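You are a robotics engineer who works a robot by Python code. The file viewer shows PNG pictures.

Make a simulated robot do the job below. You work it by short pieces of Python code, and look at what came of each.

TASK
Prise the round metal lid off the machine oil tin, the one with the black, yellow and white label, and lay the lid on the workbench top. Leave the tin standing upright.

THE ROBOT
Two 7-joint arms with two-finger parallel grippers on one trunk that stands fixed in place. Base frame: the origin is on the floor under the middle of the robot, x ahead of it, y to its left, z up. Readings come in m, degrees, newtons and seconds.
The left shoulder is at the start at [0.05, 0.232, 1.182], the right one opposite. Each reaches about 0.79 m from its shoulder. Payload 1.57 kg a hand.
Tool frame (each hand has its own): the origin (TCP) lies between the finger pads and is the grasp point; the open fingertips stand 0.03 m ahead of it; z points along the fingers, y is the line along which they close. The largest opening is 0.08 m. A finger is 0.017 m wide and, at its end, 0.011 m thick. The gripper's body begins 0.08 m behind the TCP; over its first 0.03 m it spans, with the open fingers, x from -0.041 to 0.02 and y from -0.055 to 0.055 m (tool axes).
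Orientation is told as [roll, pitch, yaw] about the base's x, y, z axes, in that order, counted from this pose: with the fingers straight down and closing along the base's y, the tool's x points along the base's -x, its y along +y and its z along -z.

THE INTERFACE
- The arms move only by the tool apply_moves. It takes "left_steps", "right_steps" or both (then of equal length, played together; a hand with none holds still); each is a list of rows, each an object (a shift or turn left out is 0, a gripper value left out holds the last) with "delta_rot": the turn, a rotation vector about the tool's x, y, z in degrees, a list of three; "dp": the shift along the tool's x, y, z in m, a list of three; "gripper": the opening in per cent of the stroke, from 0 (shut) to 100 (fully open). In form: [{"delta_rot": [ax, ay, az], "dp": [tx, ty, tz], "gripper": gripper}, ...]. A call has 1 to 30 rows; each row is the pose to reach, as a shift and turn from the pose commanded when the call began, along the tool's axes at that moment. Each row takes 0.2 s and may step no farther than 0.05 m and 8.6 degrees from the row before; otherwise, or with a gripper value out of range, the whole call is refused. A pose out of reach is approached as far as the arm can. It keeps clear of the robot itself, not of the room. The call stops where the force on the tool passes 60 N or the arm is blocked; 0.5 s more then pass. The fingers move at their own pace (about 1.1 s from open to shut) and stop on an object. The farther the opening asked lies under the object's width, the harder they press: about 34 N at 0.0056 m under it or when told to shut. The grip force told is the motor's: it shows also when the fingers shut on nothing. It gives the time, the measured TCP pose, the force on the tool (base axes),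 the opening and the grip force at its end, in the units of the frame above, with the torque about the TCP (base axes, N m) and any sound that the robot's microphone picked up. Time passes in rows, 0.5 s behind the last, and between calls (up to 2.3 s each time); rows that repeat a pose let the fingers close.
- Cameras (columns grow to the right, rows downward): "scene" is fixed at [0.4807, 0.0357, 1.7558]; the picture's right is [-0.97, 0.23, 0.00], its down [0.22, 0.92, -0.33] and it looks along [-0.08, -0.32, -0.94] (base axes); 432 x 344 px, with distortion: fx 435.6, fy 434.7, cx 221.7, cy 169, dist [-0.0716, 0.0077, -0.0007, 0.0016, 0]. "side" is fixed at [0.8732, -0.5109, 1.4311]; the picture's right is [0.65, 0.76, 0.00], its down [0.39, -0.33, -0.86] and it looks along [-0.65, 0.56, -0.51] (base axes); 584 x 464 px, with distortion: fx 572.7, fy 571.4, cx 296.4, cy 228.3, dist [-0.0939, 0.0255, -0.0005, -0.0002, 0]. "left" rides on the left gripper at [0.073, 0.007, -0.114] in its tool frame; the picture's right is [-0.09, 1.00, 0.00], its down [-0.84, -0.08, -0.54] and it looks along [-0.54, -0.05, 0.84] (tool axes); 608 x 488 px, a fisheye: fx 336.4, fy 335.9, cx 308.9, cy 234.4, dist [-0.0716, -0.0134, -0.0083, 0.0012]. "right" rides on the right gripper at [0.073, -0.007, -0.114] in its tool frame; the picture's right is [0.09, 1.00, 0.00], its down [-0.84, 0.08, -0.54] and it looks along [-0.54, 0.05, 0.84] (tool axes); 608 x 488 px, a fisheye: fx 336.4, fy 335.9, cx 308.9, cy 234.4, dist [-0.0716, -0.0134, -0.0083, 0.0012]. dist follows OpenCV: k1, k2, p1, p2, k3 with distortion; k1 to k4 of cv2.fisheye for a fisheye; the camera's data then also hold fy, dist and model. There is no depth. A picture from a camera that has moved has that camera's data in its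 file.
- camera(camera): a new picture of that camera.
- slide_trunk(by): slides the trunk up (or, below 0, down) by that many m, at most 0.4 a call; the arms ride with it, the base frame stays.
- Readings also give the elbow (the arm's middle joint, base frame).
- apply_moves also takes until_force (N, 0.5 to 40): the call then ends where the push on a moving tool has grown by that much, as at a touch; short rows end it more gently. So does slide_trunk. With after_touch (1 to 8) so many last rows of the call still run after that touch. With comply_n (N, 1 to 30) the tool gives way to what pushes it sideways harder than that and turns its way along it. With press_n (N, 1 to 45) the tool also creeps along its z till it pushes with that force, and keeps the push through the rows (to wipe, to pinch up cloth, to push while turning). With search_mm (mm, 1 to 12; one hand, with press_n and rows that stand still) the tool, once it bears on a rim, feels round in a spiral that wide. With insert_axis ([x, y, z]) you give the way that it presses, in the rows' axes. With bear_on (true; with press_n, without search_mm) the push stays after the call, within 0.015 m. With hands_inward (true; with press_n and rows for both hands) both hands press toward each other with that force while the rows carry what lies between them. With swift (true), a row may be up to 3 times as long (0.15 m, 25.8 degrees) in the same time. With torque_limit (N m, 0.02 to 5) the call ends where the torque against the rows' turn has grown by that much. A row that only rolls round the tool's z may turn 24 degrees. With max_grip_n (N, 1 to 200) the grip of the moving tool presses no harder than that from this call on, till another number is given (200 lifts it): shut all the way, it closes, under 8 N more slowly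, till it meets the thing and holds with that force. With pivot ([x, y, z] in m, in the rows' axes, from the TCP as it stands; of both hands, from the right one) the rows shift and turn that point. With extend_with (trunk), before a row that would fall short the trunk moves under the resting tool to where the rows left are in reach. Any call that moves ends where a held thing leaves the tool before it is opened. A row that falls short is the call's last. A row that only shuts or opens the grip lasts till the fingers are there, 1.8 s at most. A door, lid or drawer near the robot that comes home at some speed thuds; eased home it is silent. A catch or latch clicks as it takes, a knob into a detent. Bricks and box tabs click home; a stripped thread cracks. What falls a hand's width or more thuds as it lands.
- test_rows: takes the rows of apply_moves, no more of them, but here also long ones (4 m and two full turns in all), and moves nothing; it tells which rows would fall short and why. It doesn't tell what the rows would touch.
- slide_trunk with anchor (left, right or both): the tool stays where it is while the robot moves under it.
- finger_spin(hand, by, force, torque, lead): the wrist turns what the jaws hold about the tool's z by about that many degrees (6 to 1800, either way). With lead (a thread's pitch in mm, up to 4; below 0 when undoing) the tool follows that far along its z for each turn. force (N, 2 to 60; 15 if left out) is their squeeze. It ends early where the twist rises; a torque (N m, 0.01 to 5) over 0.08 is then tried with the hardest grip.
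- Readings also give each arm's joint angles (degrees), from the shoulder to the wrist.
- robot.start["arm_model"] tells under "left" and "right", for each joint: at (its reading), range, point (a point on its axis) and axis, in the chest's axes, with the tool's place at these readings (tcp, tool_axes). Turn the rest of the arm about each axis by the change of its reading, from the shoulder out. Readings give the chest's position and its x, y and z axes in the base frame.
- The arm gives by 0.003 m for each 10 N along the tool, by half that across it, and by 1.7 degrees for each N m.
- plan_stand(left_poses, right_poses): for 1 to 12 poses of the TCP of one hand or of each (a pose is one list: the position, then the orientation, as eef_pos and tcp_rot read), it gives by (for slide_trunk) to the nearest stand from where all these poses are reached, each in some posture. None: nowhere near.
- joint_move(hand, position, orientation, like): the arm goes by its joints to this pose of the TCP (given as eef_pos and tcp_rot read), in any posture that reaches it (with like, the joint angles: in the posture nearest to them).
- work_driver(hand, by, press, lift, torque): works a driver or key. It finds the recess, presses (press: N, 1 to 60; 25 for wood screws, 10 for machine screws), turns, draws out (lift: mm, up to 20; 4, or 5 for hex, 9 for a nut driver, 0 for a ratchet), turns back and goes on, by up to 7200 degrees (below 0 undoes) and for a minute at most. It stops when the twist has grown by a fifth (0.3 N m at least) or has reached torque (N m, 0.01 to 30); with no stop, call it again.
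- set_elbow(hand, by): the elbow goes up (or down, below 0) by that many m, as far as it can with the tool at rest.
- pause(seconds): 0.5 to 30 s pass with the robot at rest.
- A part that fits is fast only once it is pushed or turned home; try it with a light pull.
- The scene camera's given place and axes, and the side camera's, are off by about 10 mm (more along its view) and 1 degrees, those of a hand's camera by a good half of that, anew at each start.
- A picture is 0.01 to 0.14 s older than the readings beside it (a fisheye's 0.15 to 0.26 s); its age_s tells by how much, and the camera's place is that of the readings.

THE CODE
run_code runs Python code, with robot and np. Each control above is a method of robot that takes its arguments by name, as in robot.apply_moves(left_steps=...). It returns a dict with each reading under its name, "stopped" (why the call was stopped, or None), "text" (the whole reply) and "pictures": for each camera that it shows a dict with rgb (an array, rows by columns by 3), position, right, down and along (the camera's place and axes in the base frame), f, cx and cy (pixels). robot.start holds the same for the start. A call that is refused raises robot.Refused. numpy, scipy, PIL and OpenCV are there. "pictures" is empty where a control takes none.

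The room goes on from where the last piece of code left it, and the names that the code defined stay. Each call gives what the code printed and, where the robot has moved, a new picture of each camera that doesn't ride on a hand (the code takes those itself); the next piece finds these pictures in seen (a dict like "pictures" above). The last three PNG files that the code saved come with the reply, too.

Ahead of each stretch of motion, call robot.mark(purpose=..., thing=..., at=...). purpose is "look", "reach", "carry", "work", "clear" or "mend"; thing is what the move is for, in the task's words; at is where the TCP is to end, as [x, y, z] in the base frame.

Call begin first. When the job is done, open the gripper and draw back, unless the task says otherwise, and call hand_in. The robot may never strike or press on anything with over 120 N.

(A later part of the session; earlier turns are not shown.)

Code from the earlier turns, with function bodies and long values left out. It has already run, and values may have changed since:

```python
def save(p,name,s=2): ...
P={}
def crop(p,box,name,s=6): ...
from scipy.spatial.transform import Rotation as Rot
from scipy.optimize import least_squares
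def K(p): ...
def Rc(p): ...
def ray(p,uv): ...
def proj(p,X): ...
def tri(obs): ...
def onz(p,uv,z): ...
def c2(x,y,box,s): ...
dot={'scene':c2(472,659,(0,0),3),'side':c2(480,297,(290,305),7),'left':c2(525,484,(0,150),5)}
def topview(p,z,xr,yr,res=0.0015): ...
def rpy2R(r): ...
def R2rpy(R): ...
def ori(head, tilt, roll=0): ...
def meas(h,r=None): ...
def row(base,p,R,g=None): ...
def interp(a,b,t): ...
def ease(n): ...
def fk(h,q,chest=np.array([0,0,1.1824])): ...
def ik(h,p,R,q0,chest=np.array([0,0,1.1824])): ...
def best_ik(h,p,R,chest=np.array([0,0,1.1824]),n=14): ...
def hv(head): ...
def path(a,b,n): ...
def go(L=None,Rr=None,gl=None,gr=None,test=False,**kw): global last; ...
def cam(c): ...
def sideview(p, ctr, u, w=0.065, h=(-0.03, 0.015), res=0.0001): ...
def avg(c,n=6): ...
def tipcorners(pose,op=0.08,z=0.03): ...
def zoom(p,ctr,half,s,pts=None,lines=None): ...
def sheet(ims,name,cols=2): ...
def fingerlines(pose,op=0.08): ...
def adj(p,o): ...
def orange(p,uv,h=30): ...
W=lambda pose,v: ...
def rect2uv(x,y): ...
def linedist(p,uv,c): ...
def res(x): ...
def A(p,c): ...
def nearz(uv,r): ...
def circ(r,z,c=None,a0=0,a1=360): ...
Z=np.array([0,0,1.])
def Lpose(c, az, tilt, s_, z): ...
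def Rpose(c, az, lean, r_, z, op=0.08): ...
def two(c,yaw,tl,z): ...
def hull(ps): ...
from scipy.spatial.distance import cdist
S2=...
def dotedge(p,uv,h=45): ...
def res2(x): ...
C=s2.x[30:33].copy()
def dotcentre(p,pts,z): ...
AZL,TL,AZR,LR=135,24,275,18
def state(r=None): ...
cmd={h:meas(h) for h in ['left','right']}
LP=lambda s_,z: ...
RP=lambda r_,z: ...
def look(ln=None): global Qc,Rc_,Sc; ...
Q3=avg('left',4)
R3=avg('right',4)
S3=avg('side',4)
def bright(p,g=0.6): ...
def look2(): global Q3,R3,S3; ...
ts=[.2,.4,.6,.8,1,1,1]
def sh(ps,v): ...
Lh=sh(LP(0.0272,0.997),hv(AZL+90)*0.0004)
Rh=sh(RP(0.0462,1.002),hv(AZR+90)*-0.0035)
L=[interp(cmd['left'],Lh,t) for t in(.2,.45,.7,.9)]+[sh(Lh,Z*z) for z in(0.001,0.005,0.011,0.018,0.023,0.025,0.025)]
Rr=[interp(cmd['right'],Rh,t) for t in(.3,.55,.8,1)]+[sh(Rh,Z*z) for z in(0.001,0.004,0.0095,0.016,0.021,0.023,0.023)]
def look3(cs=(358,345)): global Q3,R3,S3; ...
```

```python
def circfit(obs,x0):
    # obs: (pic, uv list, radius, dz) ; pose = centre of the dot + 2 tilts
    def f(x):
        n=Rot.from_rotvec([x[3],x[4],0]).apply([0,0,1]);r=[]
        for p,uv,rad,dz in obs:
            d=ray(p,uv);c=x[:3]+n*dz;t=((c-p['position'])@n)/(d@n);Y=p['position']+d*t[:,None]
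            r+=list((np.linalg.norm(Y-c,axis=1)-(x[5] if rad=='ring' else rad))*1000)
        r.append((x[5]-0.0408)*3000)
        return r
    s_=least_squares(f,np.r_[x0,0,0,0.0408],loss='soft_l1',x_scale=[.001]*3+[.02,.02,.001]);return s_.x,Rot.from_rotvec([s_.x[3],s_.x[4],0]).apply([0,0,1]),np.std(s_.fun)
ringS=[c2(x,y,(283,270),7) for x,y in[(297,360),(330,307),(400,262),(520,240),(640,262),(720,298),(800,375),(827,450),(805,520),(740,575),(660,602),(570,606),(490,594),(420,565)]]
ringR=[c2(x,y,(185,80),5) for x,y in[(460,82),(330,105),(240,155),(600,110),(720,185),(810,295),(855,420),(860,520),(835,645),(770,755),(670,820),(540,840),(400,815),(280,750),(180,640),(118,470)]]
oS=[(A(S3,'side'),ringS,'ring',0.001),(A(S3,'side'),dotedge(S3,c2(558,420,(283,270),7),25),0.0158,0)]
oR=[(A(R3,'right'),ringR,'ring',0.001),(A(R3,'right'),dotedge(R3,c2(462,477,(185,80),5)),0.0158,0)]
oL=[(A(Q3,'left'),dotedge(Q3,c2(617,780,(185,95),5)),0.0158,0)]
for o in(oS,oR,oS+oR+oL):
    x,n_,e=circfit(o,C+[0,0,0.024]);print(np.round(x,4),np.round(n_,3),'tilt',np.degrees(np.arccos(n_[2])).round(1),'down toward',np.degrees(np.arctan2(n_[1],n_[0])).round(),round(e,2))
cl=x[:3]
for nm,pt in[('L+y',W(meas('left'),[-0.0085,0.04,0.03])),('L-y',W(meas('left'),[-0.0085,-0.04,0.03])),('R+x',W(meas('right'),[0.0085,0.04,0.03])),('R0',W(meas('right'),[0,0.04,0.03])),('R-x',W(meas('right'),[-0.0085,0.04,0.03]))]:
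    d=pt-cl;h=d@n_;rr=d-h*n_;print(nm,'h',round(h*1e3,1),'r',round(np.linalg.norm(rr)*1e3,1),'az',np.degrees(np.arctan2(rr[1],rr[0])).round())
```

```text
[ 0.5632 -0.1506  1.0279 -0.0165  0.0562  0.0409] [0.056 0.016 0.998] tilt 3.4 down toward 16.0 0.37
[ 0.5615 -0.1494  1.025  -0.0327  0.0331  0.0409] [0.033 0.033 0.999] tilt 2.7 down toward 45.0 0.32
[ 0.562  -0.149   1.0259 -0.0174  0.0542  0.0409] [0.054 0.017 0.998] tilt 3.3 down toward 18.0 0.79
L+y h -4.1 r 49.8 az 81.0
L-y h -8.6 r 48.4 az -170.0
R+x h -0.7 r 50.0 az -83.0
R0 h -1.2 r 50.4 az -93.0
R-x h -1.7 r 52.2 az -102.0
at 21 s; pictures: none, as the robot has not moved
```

```python
L0,R0c=cmd['left'],cmd['right']
piv0=W(L0,[-0.0085,0,0.03-0.0036])
def rot_about(ps,pt,Rm): return pt+Rm@(ps[0]-pt),Rm@ps[1]
def carry(d,yaw,rig,back):
    # shift d, yaw about the lid, both hands tipped by rig about the left contact line, the right one then lowered again by back
    ax=-L0[1][:,1]
    Rm=Rot.from_rotvec(ax*np.radians(rig)).as_matrix();Rb=Rot.from_rotvec(ax*np.radians(rig-back)).as_matrix()
    Ry=Rot.from_euler('z',yaw,degrees=True).as_matrix()
    l=rot_about(rot_about(L0,piv0,Rm),cl,Ry);r_=rot_about(rot_about(R0c,piv0,Rb),cl,Ry)
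    return sh(l,d),sh(r_,d)
print(R2rpy(carry(np.zeros(3),0,20,0)[0][1]))
def dense(ps,op=0.08):
    pts=[[x,sy*y,z] for x in(-.0085,.0085) for sy in(1,-1) for z in np.arange(.03,-.07,-.005) for y in(.04,.051 if z>0 else .054)]
    pts+=[[x,y,z] for x in(-.02,0,.02) for y in np.linspace(-.055,.055,12) for z in(-.07,-.08,-.09,-.1)]+[[x,y,z] for x in(-.022,0,.022) for y in np.linspace(-.047,.047,9) for z in(-.11,-.12,-.14)]
    pts+=[[x,y,z] for x in(.05,.075,.1) for y in(-.03,0,.03) for z in(-.095,-.12,-.15)]+[[.045*np.cos(a),.045*np.sin(a),z] for a in np.arange(12)*.5236 for z in(-.15,-.17,-.21,-.25)]
    return ps[0]+np.array(pts)@ps[1].T
def tinclear(ps):
    X=dense(ps);dr=np.linalg.norm(X[:,:2]-C[:2],axis=1)-0.0525;dz=X[:,2]-0.998
    return np.min(np.where((dr>0)&(dz>0),np.hypot(dr,dz),np.maximum(dr,dz)))
for x,y,yaw,rig in[(0.548,-0.30,0,18),(0.548,-0.30,0,21),(0.548,-0.30,4,21),(0.548,-0.30,4,24),(0.548,-0.305,0,21),(0.548,-0.305,2,23),(0.548,-0.295,6,21)]:
    d=np.array([x-cl[0],y-cl[1],0]);m=carry(d+Z*0.012,yaw,rig,0);e=carry(d-Z*0.128,yaw,rig,rig+5)
    print(x,y,yaw,rig,'clear',[round(min(tinclear(sh(e[i],Z*h)) for h in np.arange(0,.14,.01))*1e3,1) for i in(0,1)],go([m[0],e[0]],[m[1],e[1]],test=True)[:170],np.round(ik('left',*e[0],np.array([72,-15,-90,52,-135,56,-126.]))[0]))
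# bench height from the tin's foot
for nm,p,uv in[('side',P['side'],c2(455,1063,(290,305),7))]:
    q=A(p,nm);d=ray(q,uv);o=q['position'];a=d[:2]@d[:2];b=d[:2]@(o-C)[:2];c=(o-C)[:2]@(o-C)[:2]-0.052**2;print('foot z',(o+d*(-b-np.sqrt(b*b-a*c))/a)[2])
```

```text
[ 3.18055468e-15 -4.40000000e+01 -4.50000000e+01]
0.548 -0.3 0 18 clear [np.float64(9.8), np.float64(59.5)] every row is in reach [  72.  -23.  -90.   48. -131.   48. -143.]
0.548 -0.3 0 21 clear [np.float64(9.8), np.float64(59.5)] every row is in reach [  72.  -21.  -92.   51. -134.   45. -138.]
0.548 -0.3 4 21 clear [np.float64(16.4), np.float64(59.8)] every row is in reach [  70.  -23.  -90.   50. -140.   49. -134.]
0.548 -0.3 4 24 clear [np.float64(16.5), np.float64(59.8)] every row is in reach [  71.  -22.  -94.   53. -143.   46. -128.]
0.548 -0.305 0 21 clear [np.float64(13.4), np.float64(64.5)] every row is in reach [  72.  -23.  -92.   49. -134.   45. -139.]
0.548 -0.305 2 23 clear [np.float64(16.9), np.float64(64.6)] every row is in reach [  71.  -22.  -93.   51. -139.   45. -133.]
0.548 -0.295 6 21 clear [np.float64(15.9), np.float64(55.1)] every row is in reach [  72.  -23.  -93.   51. -140.   49. -129.]
foot z 0.8805994205335359
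at 21 s; pictures: scene, side
```

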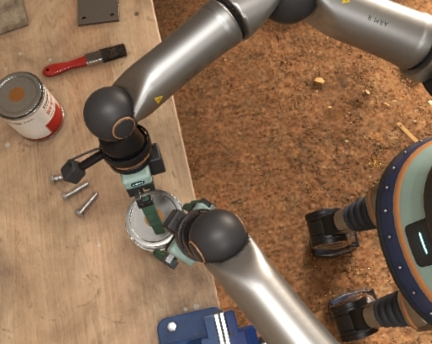

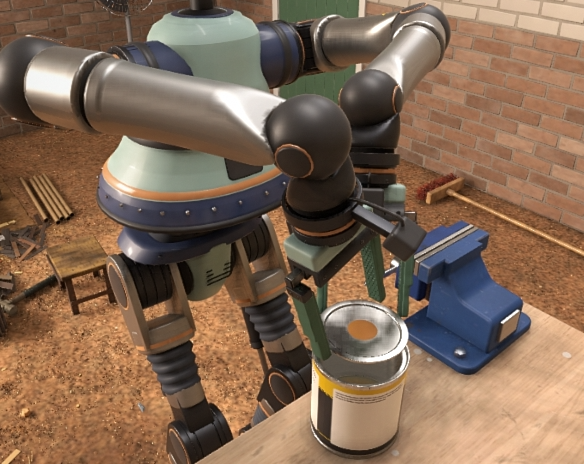

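```python
dxy=np.array([0.548-cl[0],-0.30-cl[1],0]);YAW,RIG=2.5,22
def ss(t): t=np.clip(t,0,1); return 3*t*t-2*t**3
n=26;L=[];Rr=[];cc=[]
for t in np.arange(1,n+1)/n:
    h=ss(t/0.66);v=ss((t-0.47)/0.53);up=0.012*ss(t/0.25)
    d=dxy*h+Z*(up+(-0.120-0.012)*v)
    l,r_=carry(d,YAW*h,RIG*ss(t/0.6),0);L.append(l);Rr.append(r_)
    cc.append((round(float(tinclear(l))*1e3),round(float(tinclear(r_))*1e3),round(float(cdist(dense(l),dense(r_)).min())*1e3)))
print(cc)
tt=go(L,Rr,test=True);print(tt)
if 'every' in tt and min(c[0] for c in cc)>=10:
    robot.mark(purpose='carry',thing="the tin's lid, to the workbench top",at=[float(v) for v in Rr[-1][0]])
    r=go(L,Rr);look3((240,400))
    print('left low edge',W(meas('left'),[0.0085,0,0.03]),'right tip',W(meas('right'),[0,0.04,0.03]))
```

```text
[(18, 25, 15), (20, 29, 15), (22, 35, 15), (24, 41, 15), (26, 50, 15), (27, 59, 15), (27, 63, 15), (27, 63, 15), (26, 62, 15), (26, 64, 15), (25, 65, 15), (25, 68, 15), (27, 71, 15), (29, 71, 15), (31, 69, 15), (29, 65, 15), (24, 60, 15), (19, 55, 15), (16, 53, 15), (15, 53, 15), (15, 53, 15), (15, 53, 15), (14, 53, 15), (14, 53, 15), (14, 53, 15), (14, 53, 15)]
every row is in reach
t: 26.4
left_eef_pos: [0.5098, -0.2617, 0.9163]
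left_tcp_rot: [0.2, -45.5, -41.9]
left_wrist_force: [0.3, 6.3, -2.4]
left_wrist_torque: [0.08, 0.09, 0.29]
left_opening: 0.0799
left_grip_force: 0.2
left_joint angles: [83.2, -23.3, -109.2, 52.1, -123.2, 39.8, -123.5]
left_elbow: [0.308, 0.0956, 1.1469]
right_eef_pos: [0.5311, -0.3079, 0.9595]
right_tcp_rot: [-0.1, 13.8, -170.7]
right_wrist_force: [-0.5, -7.0, 2.1]
right_wrist_torque: [-0.26, -0.01, -0.13]
right_opening: 0.0799
right_grip_force: 0.1
right_joint angles: [110.8, 50.5, -124.4, 89.4, -82.3, 60.0, 25.9]
right_elbow: [0.2408, -0.4508, 1.2439]
left joints allow a turn about the tool's z of: [50.0, -130.0]
right joints allow a turn about the tool's z of: [150.0, -190.0]
trunk travel left (down, up): [-0.35, 0.093]
chest position: [0.0005, -0.0001, 1.1823]
chest axes: [[1.0, 0.0, 0.0], [0.0, 1.0, -0.0001], [0.0, 0.0001, 1.0]]
left low edge [ 0.52136185 -0.27193316  0.88921022] right tip [ 0.54463405 -0.34616337  0.93029822]
at 26 s; pictures: scene, side, a.png, b.png, c.png
```

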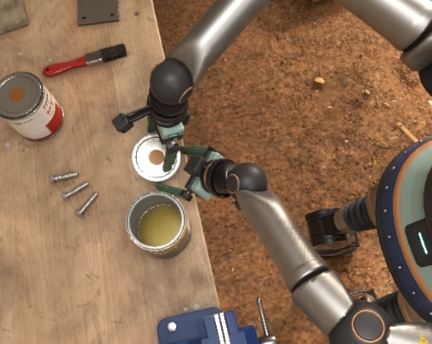

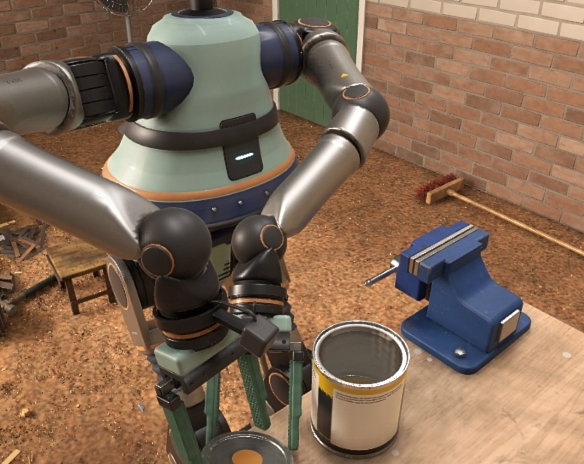

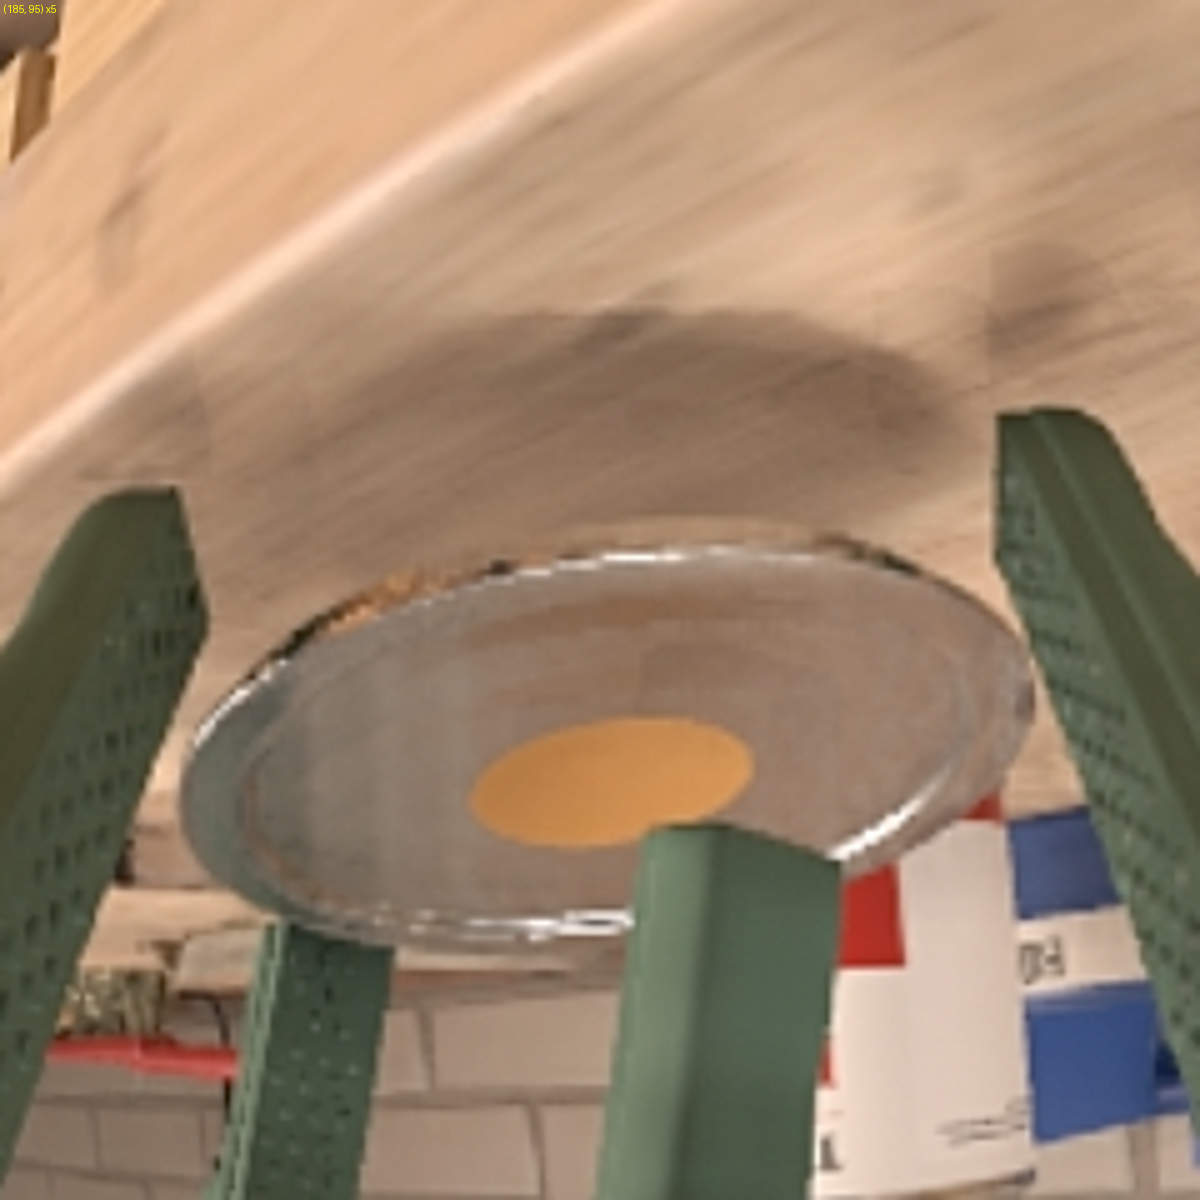

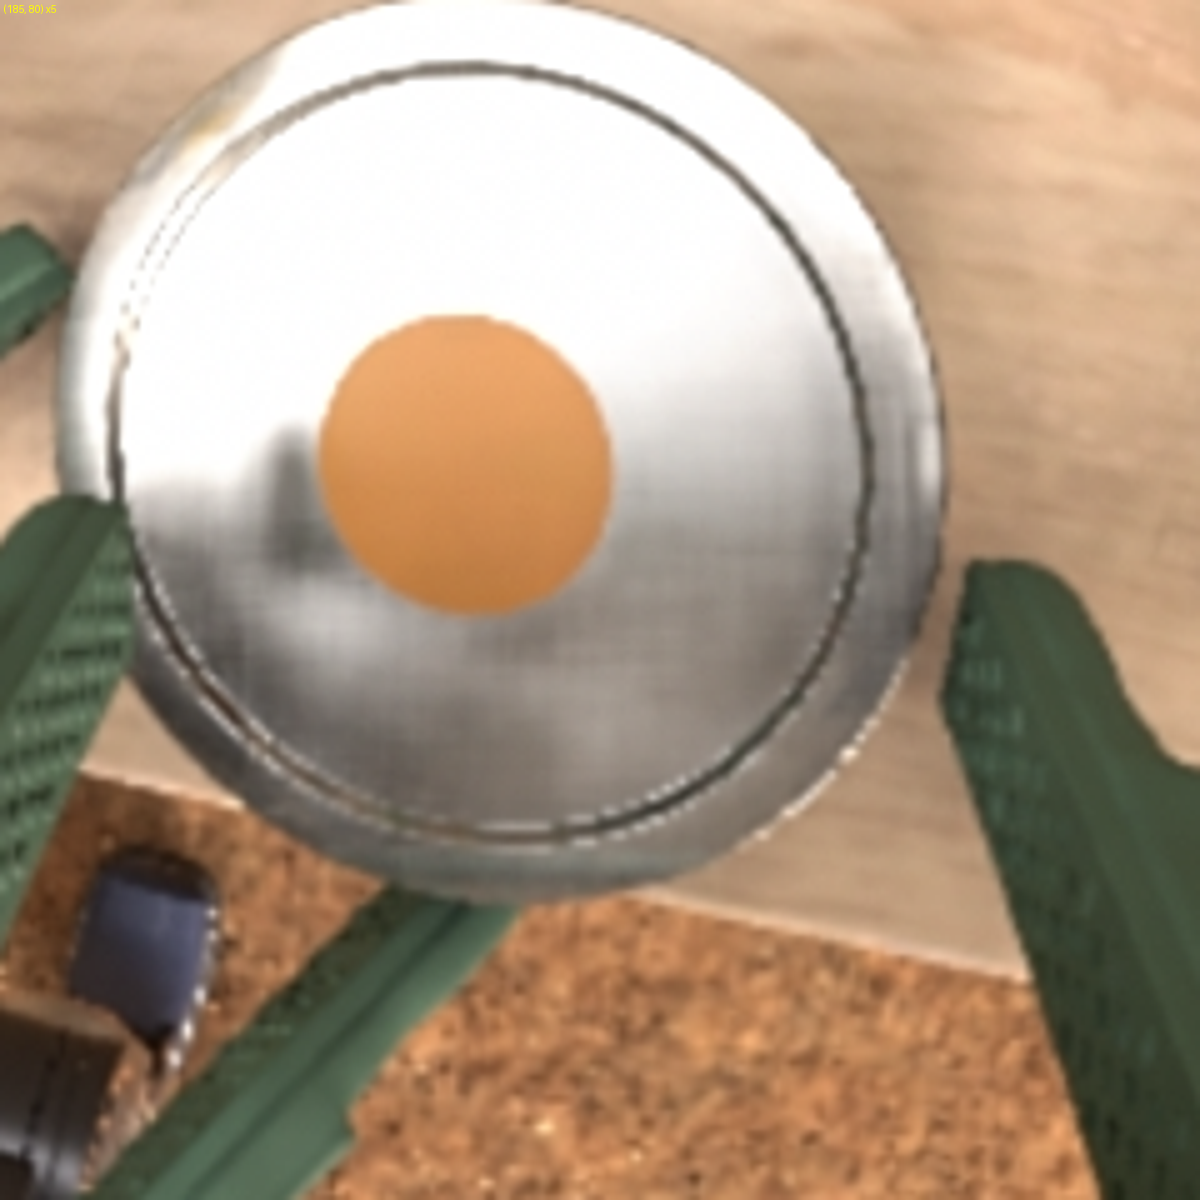

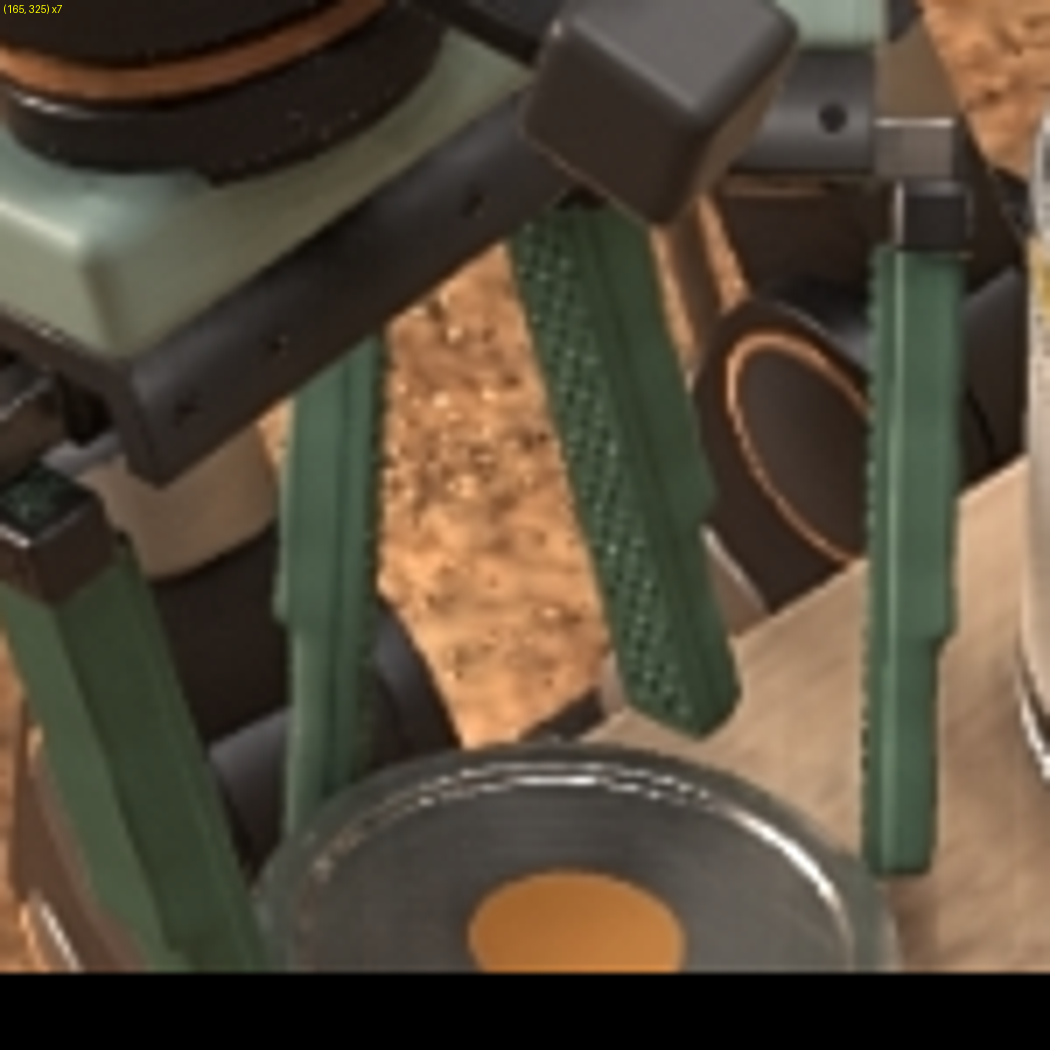

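```python
def tipz(ps): return W(ps,[0,0.04,0.03])[2]
off=tipz(meas('right'))-tipz(cmd['right']);print(off)
dz=-0.120-0.0075
from scipy.optimize import brentq
back=brentq(lambda b:tipz(carry(dxy+Z*dz,YAW,RIG,b)[1])+off-0.8865,0,50);print(back)
n=10;L=[];Rr=[]
for t in np.r_[ease(n),1,1]:
    l,r_=carry(dxy+Z*(-0.120-0.0075*t),YAW,RIG,back*t);L.append(l);Rr.append(sh(r_,hv(100)*0.0006*t))
print([round(float(np.linalg.norm(W(l,[-0.0085,0.04,0.029])-W(r_,[0.005,0.04,0.03])))*1e3,1) for l,r_ in zip(L,Rr)])
tt=go(L,Rr,test=True);print(tt)
if 'every' in tt:
    robot.mark(purpose='carry',thing="the tin's lid, to the workbench top",at=[float(v) for v in Rr[-1][0]])
    r=go(L,Rr);look3((240,400))
    print('left low edge',W(meas('left'),[0.0085,0,0.03]),'right tip',W(meas('right'),[0,0.04,0.03]))
```

```text
0.002363291745706264
34.62582982671641
[92.4, 92.3, 92.1, 92.0, 91.8, 91.6, 91.4, 91.3, 91.2, 91.1, 91.1, 91.1]
every row is in reach
t: 28.9
left_eef_pos: [0.5066, -0.2654, 0.91]
left_tcp_rot: [-0.1, -45.5, -42.3]
left_wrist_force: [0.0, -0.2, 0.2]
left_mean force: [0.02, 0.12, -0.26]
left_wrist_torque: [0.03, -0.02, 0.02]
left_opening: 0.0799
left_grip_force: 0.0
left_joint angles: [81.4, -23.8, -108.5, 50.9, -124.7, 39.3, -124.3]
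left_elbow: [0.3067, 0.0967, 1.1344]
right_eef_pos: [0.5507, -0.3241, 0.9298]
right_tcp_rot: [-27.2, -8.1, -172.1]
right_wrist_force: [-0.2, -2.1, 2.2]
right_mean force: [-0.26, -1.44, 3.52]
right_wrist_torque: [-0.18, -0.01, -0.03]
right_opening: 0.0799
right_grip_force: 0.1
right_joint angles: [87.5, 30.2, -110.7, 25.0, -46.5, 93.6, -14.2]
right_elbow: [0.3137, -0.3642, 1.1656]
left joints allow a turn about the tool's z of: [50.0, -120.0]
right joints allow a turn about the tool's z of: [190.0, -160.0]
trunk travel left (down, up): [-0.35, 0.093]
chest position: [-0.0015, -0.0008, 1.1815]
chest axes: [[1.0, 0.0, 0.0004], [0.0, 1.0, 0.0001], [-0.0004, -0.0001, 1.0]]
left low edge [ 0.51798448 -0.27582987  0.88291013] right tip [ 0.54742936 -0.34662704  0.88528219]
at 29 s; pictures: scene, side, a.png, b.png, c.png
```

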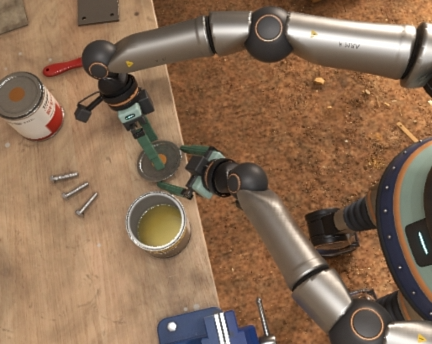

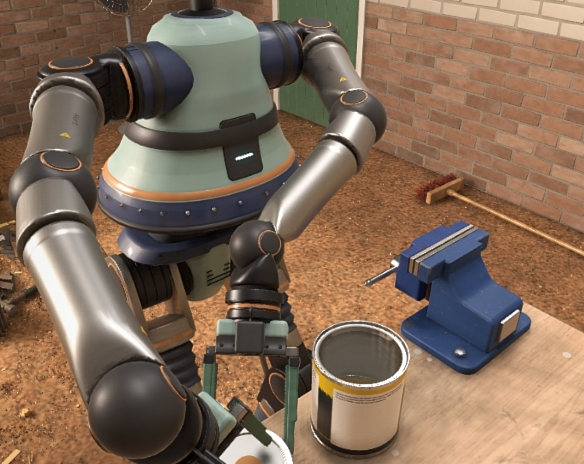

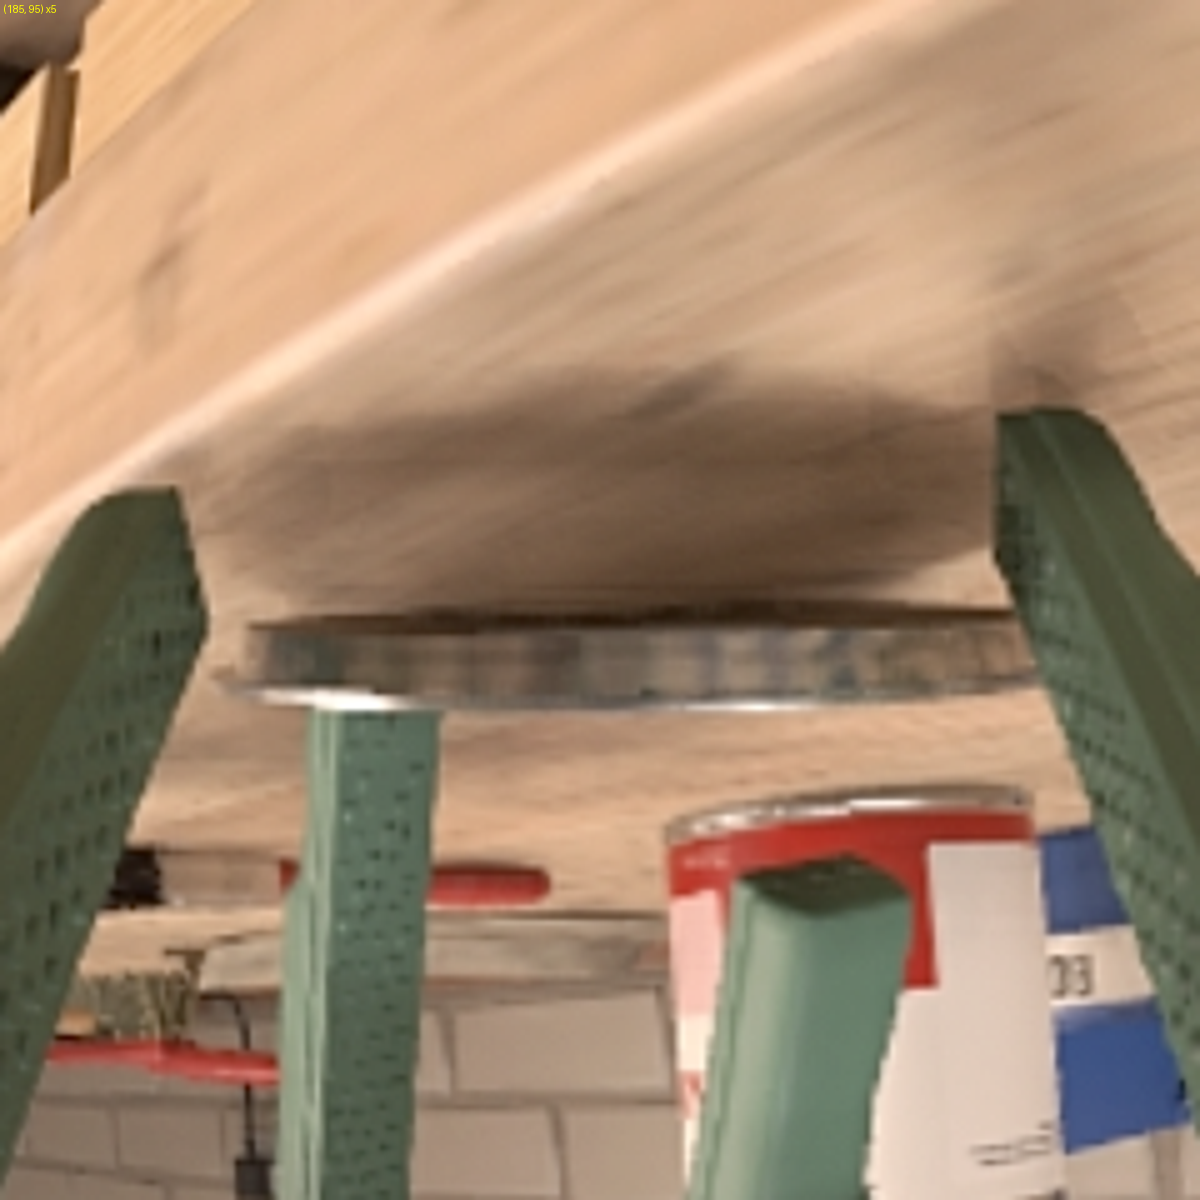

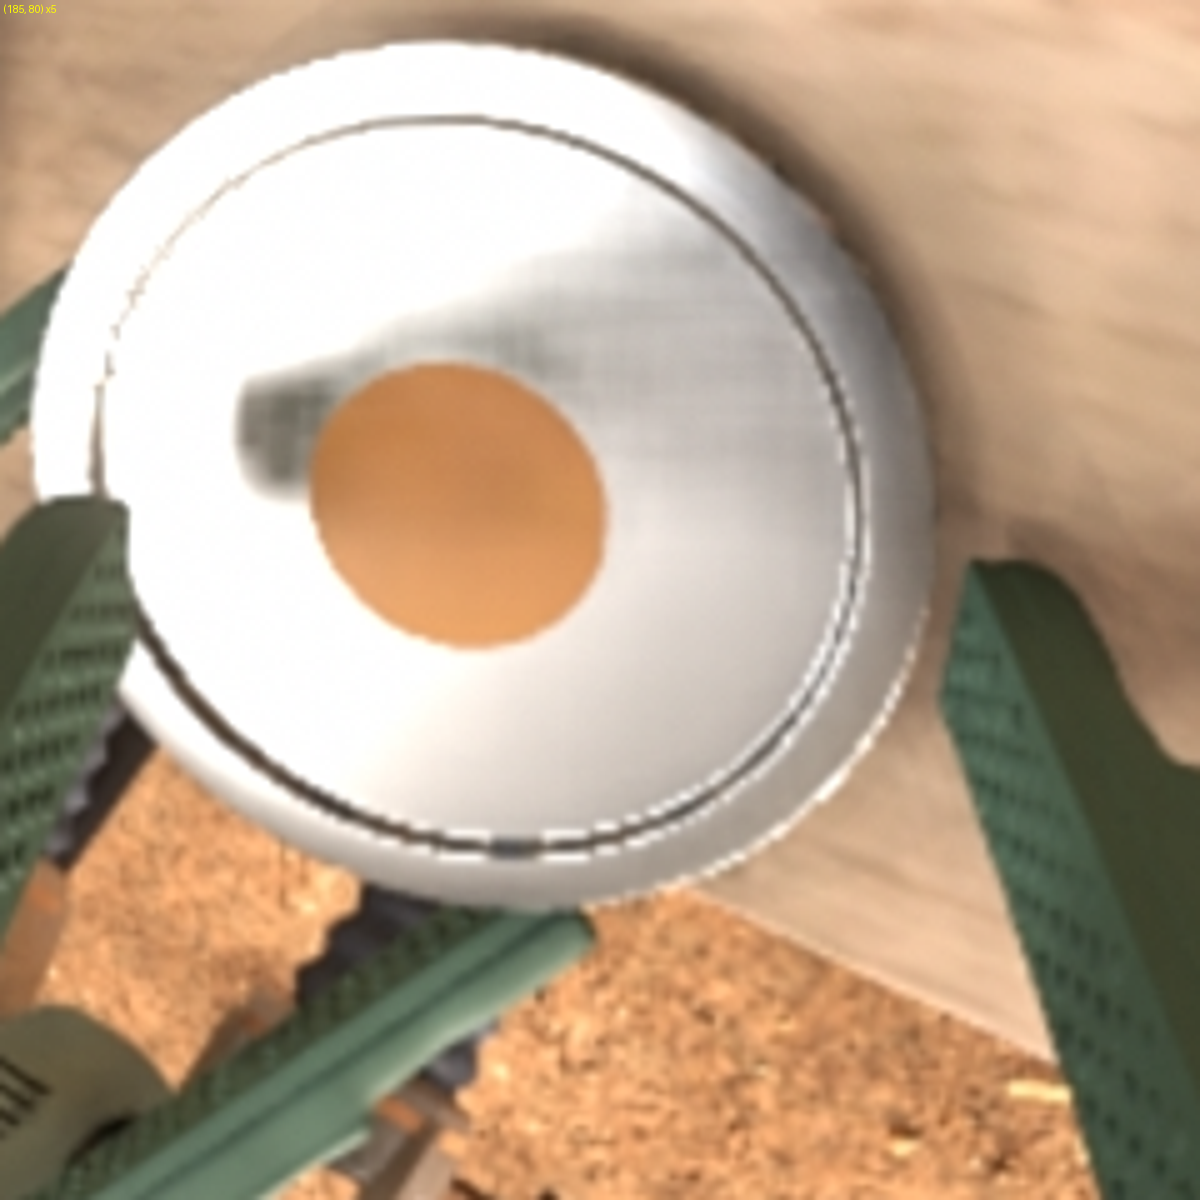

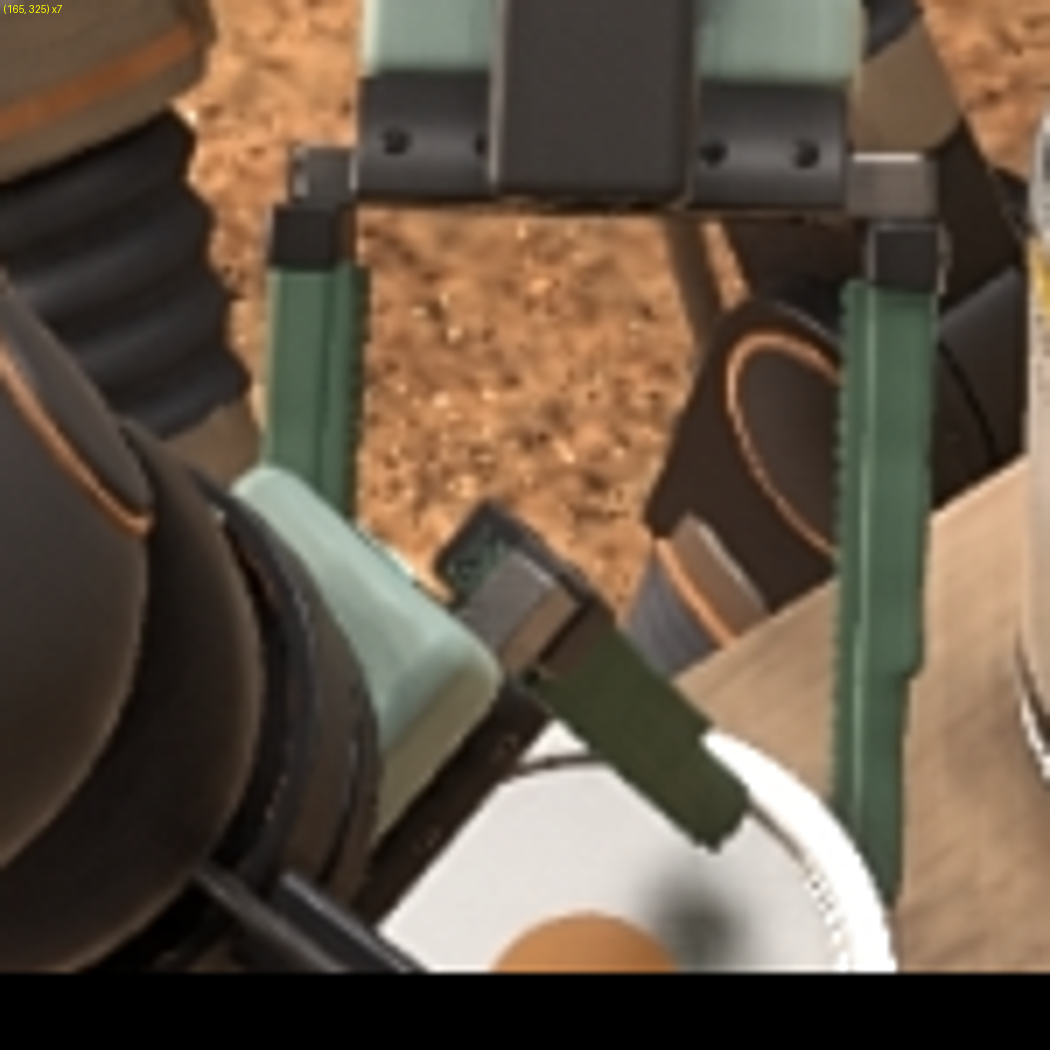

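```python
Lc,Rc0=cmd['left'],cmd['right']
print('clear now',tinclear(meas('left')))
offs=[hv(90)*0.0015,hv(90)*0.0035-Z*0.0005,hv(95)*0.0055-Z*0.001,hv(100)*0.008-Z*0.001,hv(112)*0.012-Z*0.001,hv(125)*0.017]
offs+=[hv(125)*0.017+hv(155)*a+Z*b for a,b in[(0.008,0.003),(0.02,0.012),(0.036,0.028),(0.052,0.05),(0.066,0.076),(0.077,0.102),(0.084,0.122),(0.087,0.133)]]
L=[sh(Lc,o) for o in offs]
Rend=rpy2R([-18,0,-172])
Rr=[sh(Rc0,Z*z+hv(275)*o) for z,o in[(.001,0),(.002,0),(.002,.0005),(.002,.001),(.002,.002),(.003,.003)]]
for t in ease(8):
    Rr.append((Rc0[0]+Z*(0.003+0.14*t**1.2)+hv(275)*(0.003+0.03*min(1,t*2.2))+np.array([-0.05*t**2,0,0]),interp(Rc0,(Rc0[0],Rend),t)[1]))
print([round(float(tinclear(l))*1e3) for l in L]);print([round(float(cdist(dense(a),dense(b)).min())*1e3) for a,b in zip(L,Rr)])
tt=go(L,Rr,test=True);print(tt)
if 'every' in tt and min(tinclear(l) for l in L)>0.007:
    robot.mark(purpose='clear',thing="the tin's lid on the workbench top",at=[float(v) for v in Rr[-1][0]])
    r=go(L,Rr)
    T4=avg('scene',2);S4=avg('side',2);Q4=cam('left');R4=cam('right')
    sheet([zoom(T4,(160,190),75,6)],'a.png',1);save(Q4,'b.png',2);save(R4,'c.png',2)
```

```text
clear now 0.013368217908610931
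[13, 11, 10, 9, 9, 11, 14, 17, 22, 30, 35, 41, 49, 54]
[27, 29, 32, 34, 38, 41, 52, 65, 81, 93, 96, 96, 93, 90]
every row is in reach
t: 32.2
left_eef_pos: [0.4177, -0.2151, 1.0427]
left_tcp_rot: [-0.1, -45.5, -42.3]
left_wrist_force: [0.7, 0.2, -0.7]
left_wrist_torque: [-0.02, 0.0, -0.03]
left_opening: 0.0799
left_grip_force: 0.2
left_joint angles: [99.9, -8.6, -96.1, 92.2, -123.6, 61.4, -108.5]
left_elbow: [0.333, 0.1701, 1.2272]
right_eef_pos: [0.5024, -0.3562, 1.0726]
right_tcp_rot: [-17.6, 0.2, -172.2]
right_wrist_force: [-0.4, -0.5, 0.0]
right_wrist_torque: [-0.03, 0.02, 0.0]
right_opening: 0.0799
right_grip_force: 0.1
right_joint angles: [116.5, 52.6, -116.1, 67.1, -56.2, 90.7, 3.8]
right_elbow: [0.2282, -0.4565, 1.2574]
left joints allow a turn about the tool's z of: [80.0, -320.0]
right joints allow a turn about the tool's z of: [170.0, -180.0]
trunk travel left (down, up): [-0.35, 0.093]
chest position: [0.0009, 0.0008, 1.1799]
chest axes: [[1.0, 0.0, -0.0001], [0.0, 1.0, 0.0], [0.0001, 0.0, 1.0]]
at 32 s; pictures: scene, side, a.png, b.png, c.png
```

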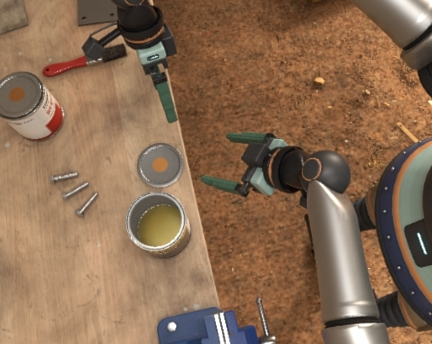

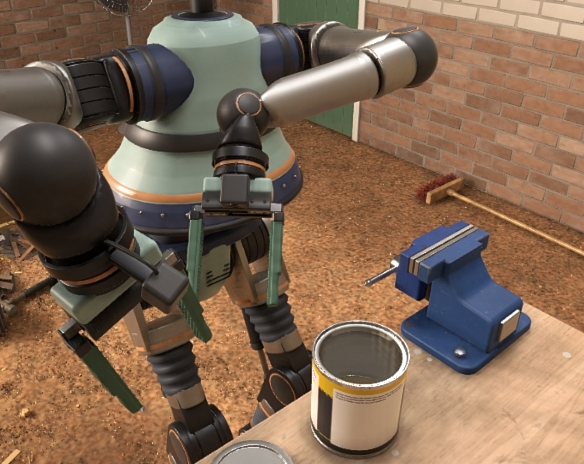

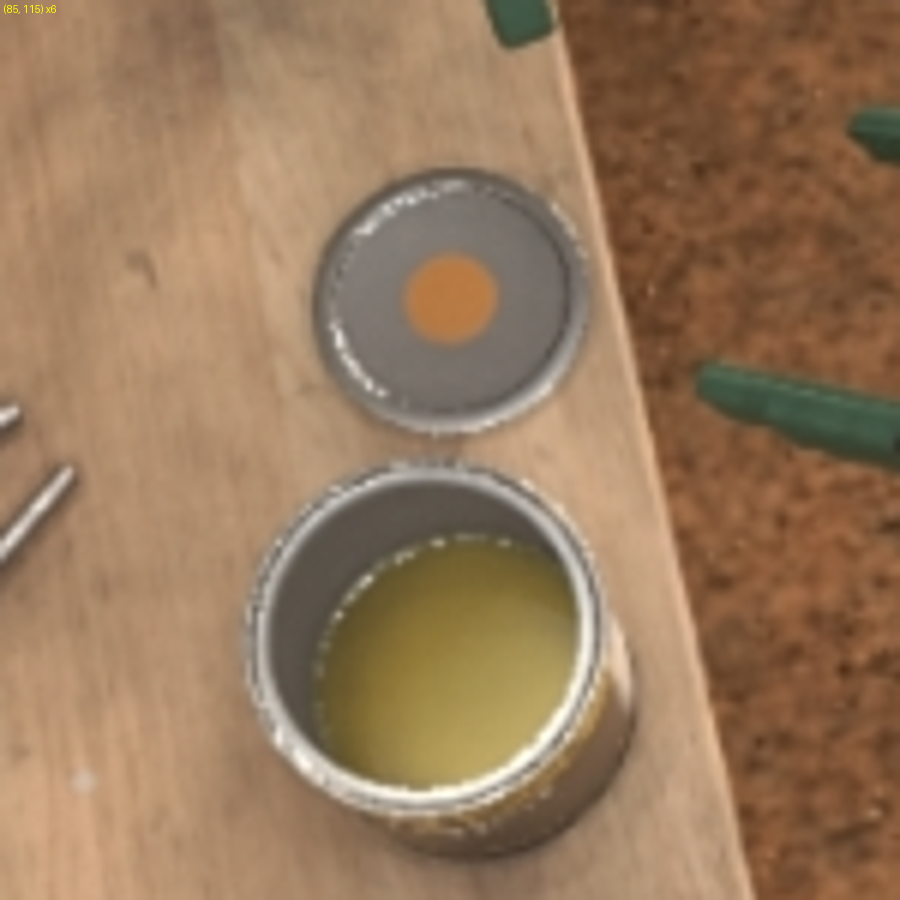

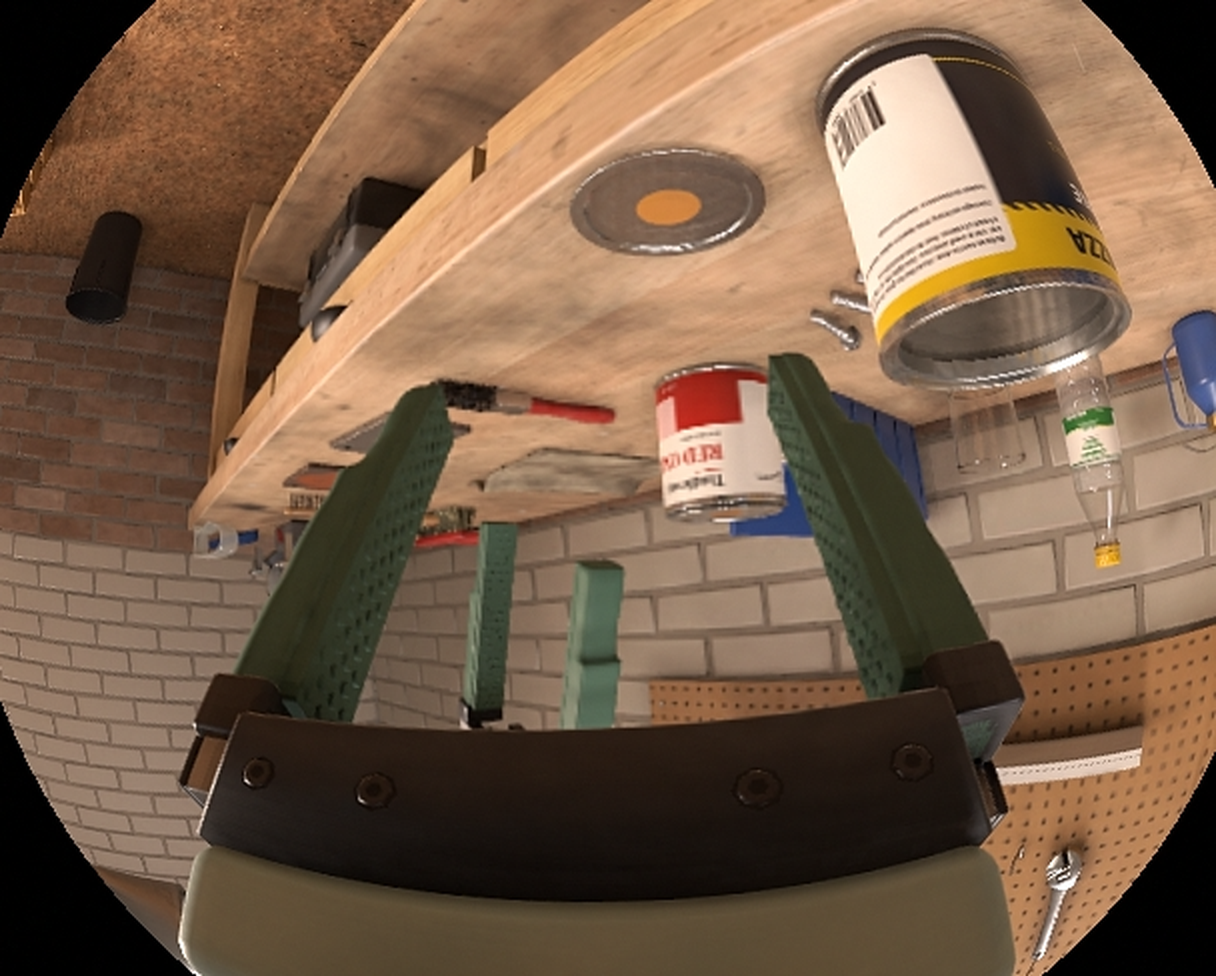

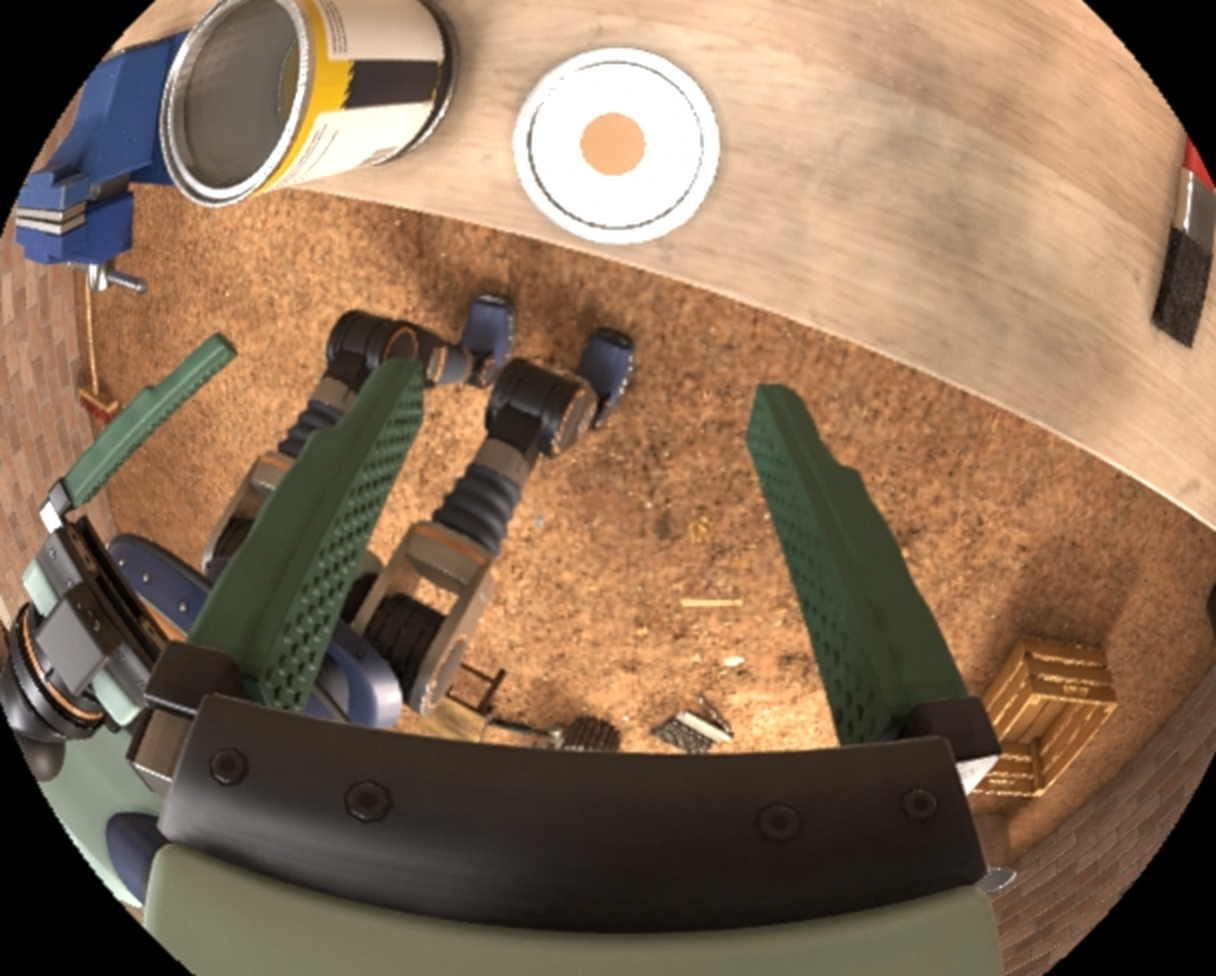

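Request:
hand_in()

```text
Handed in.
```

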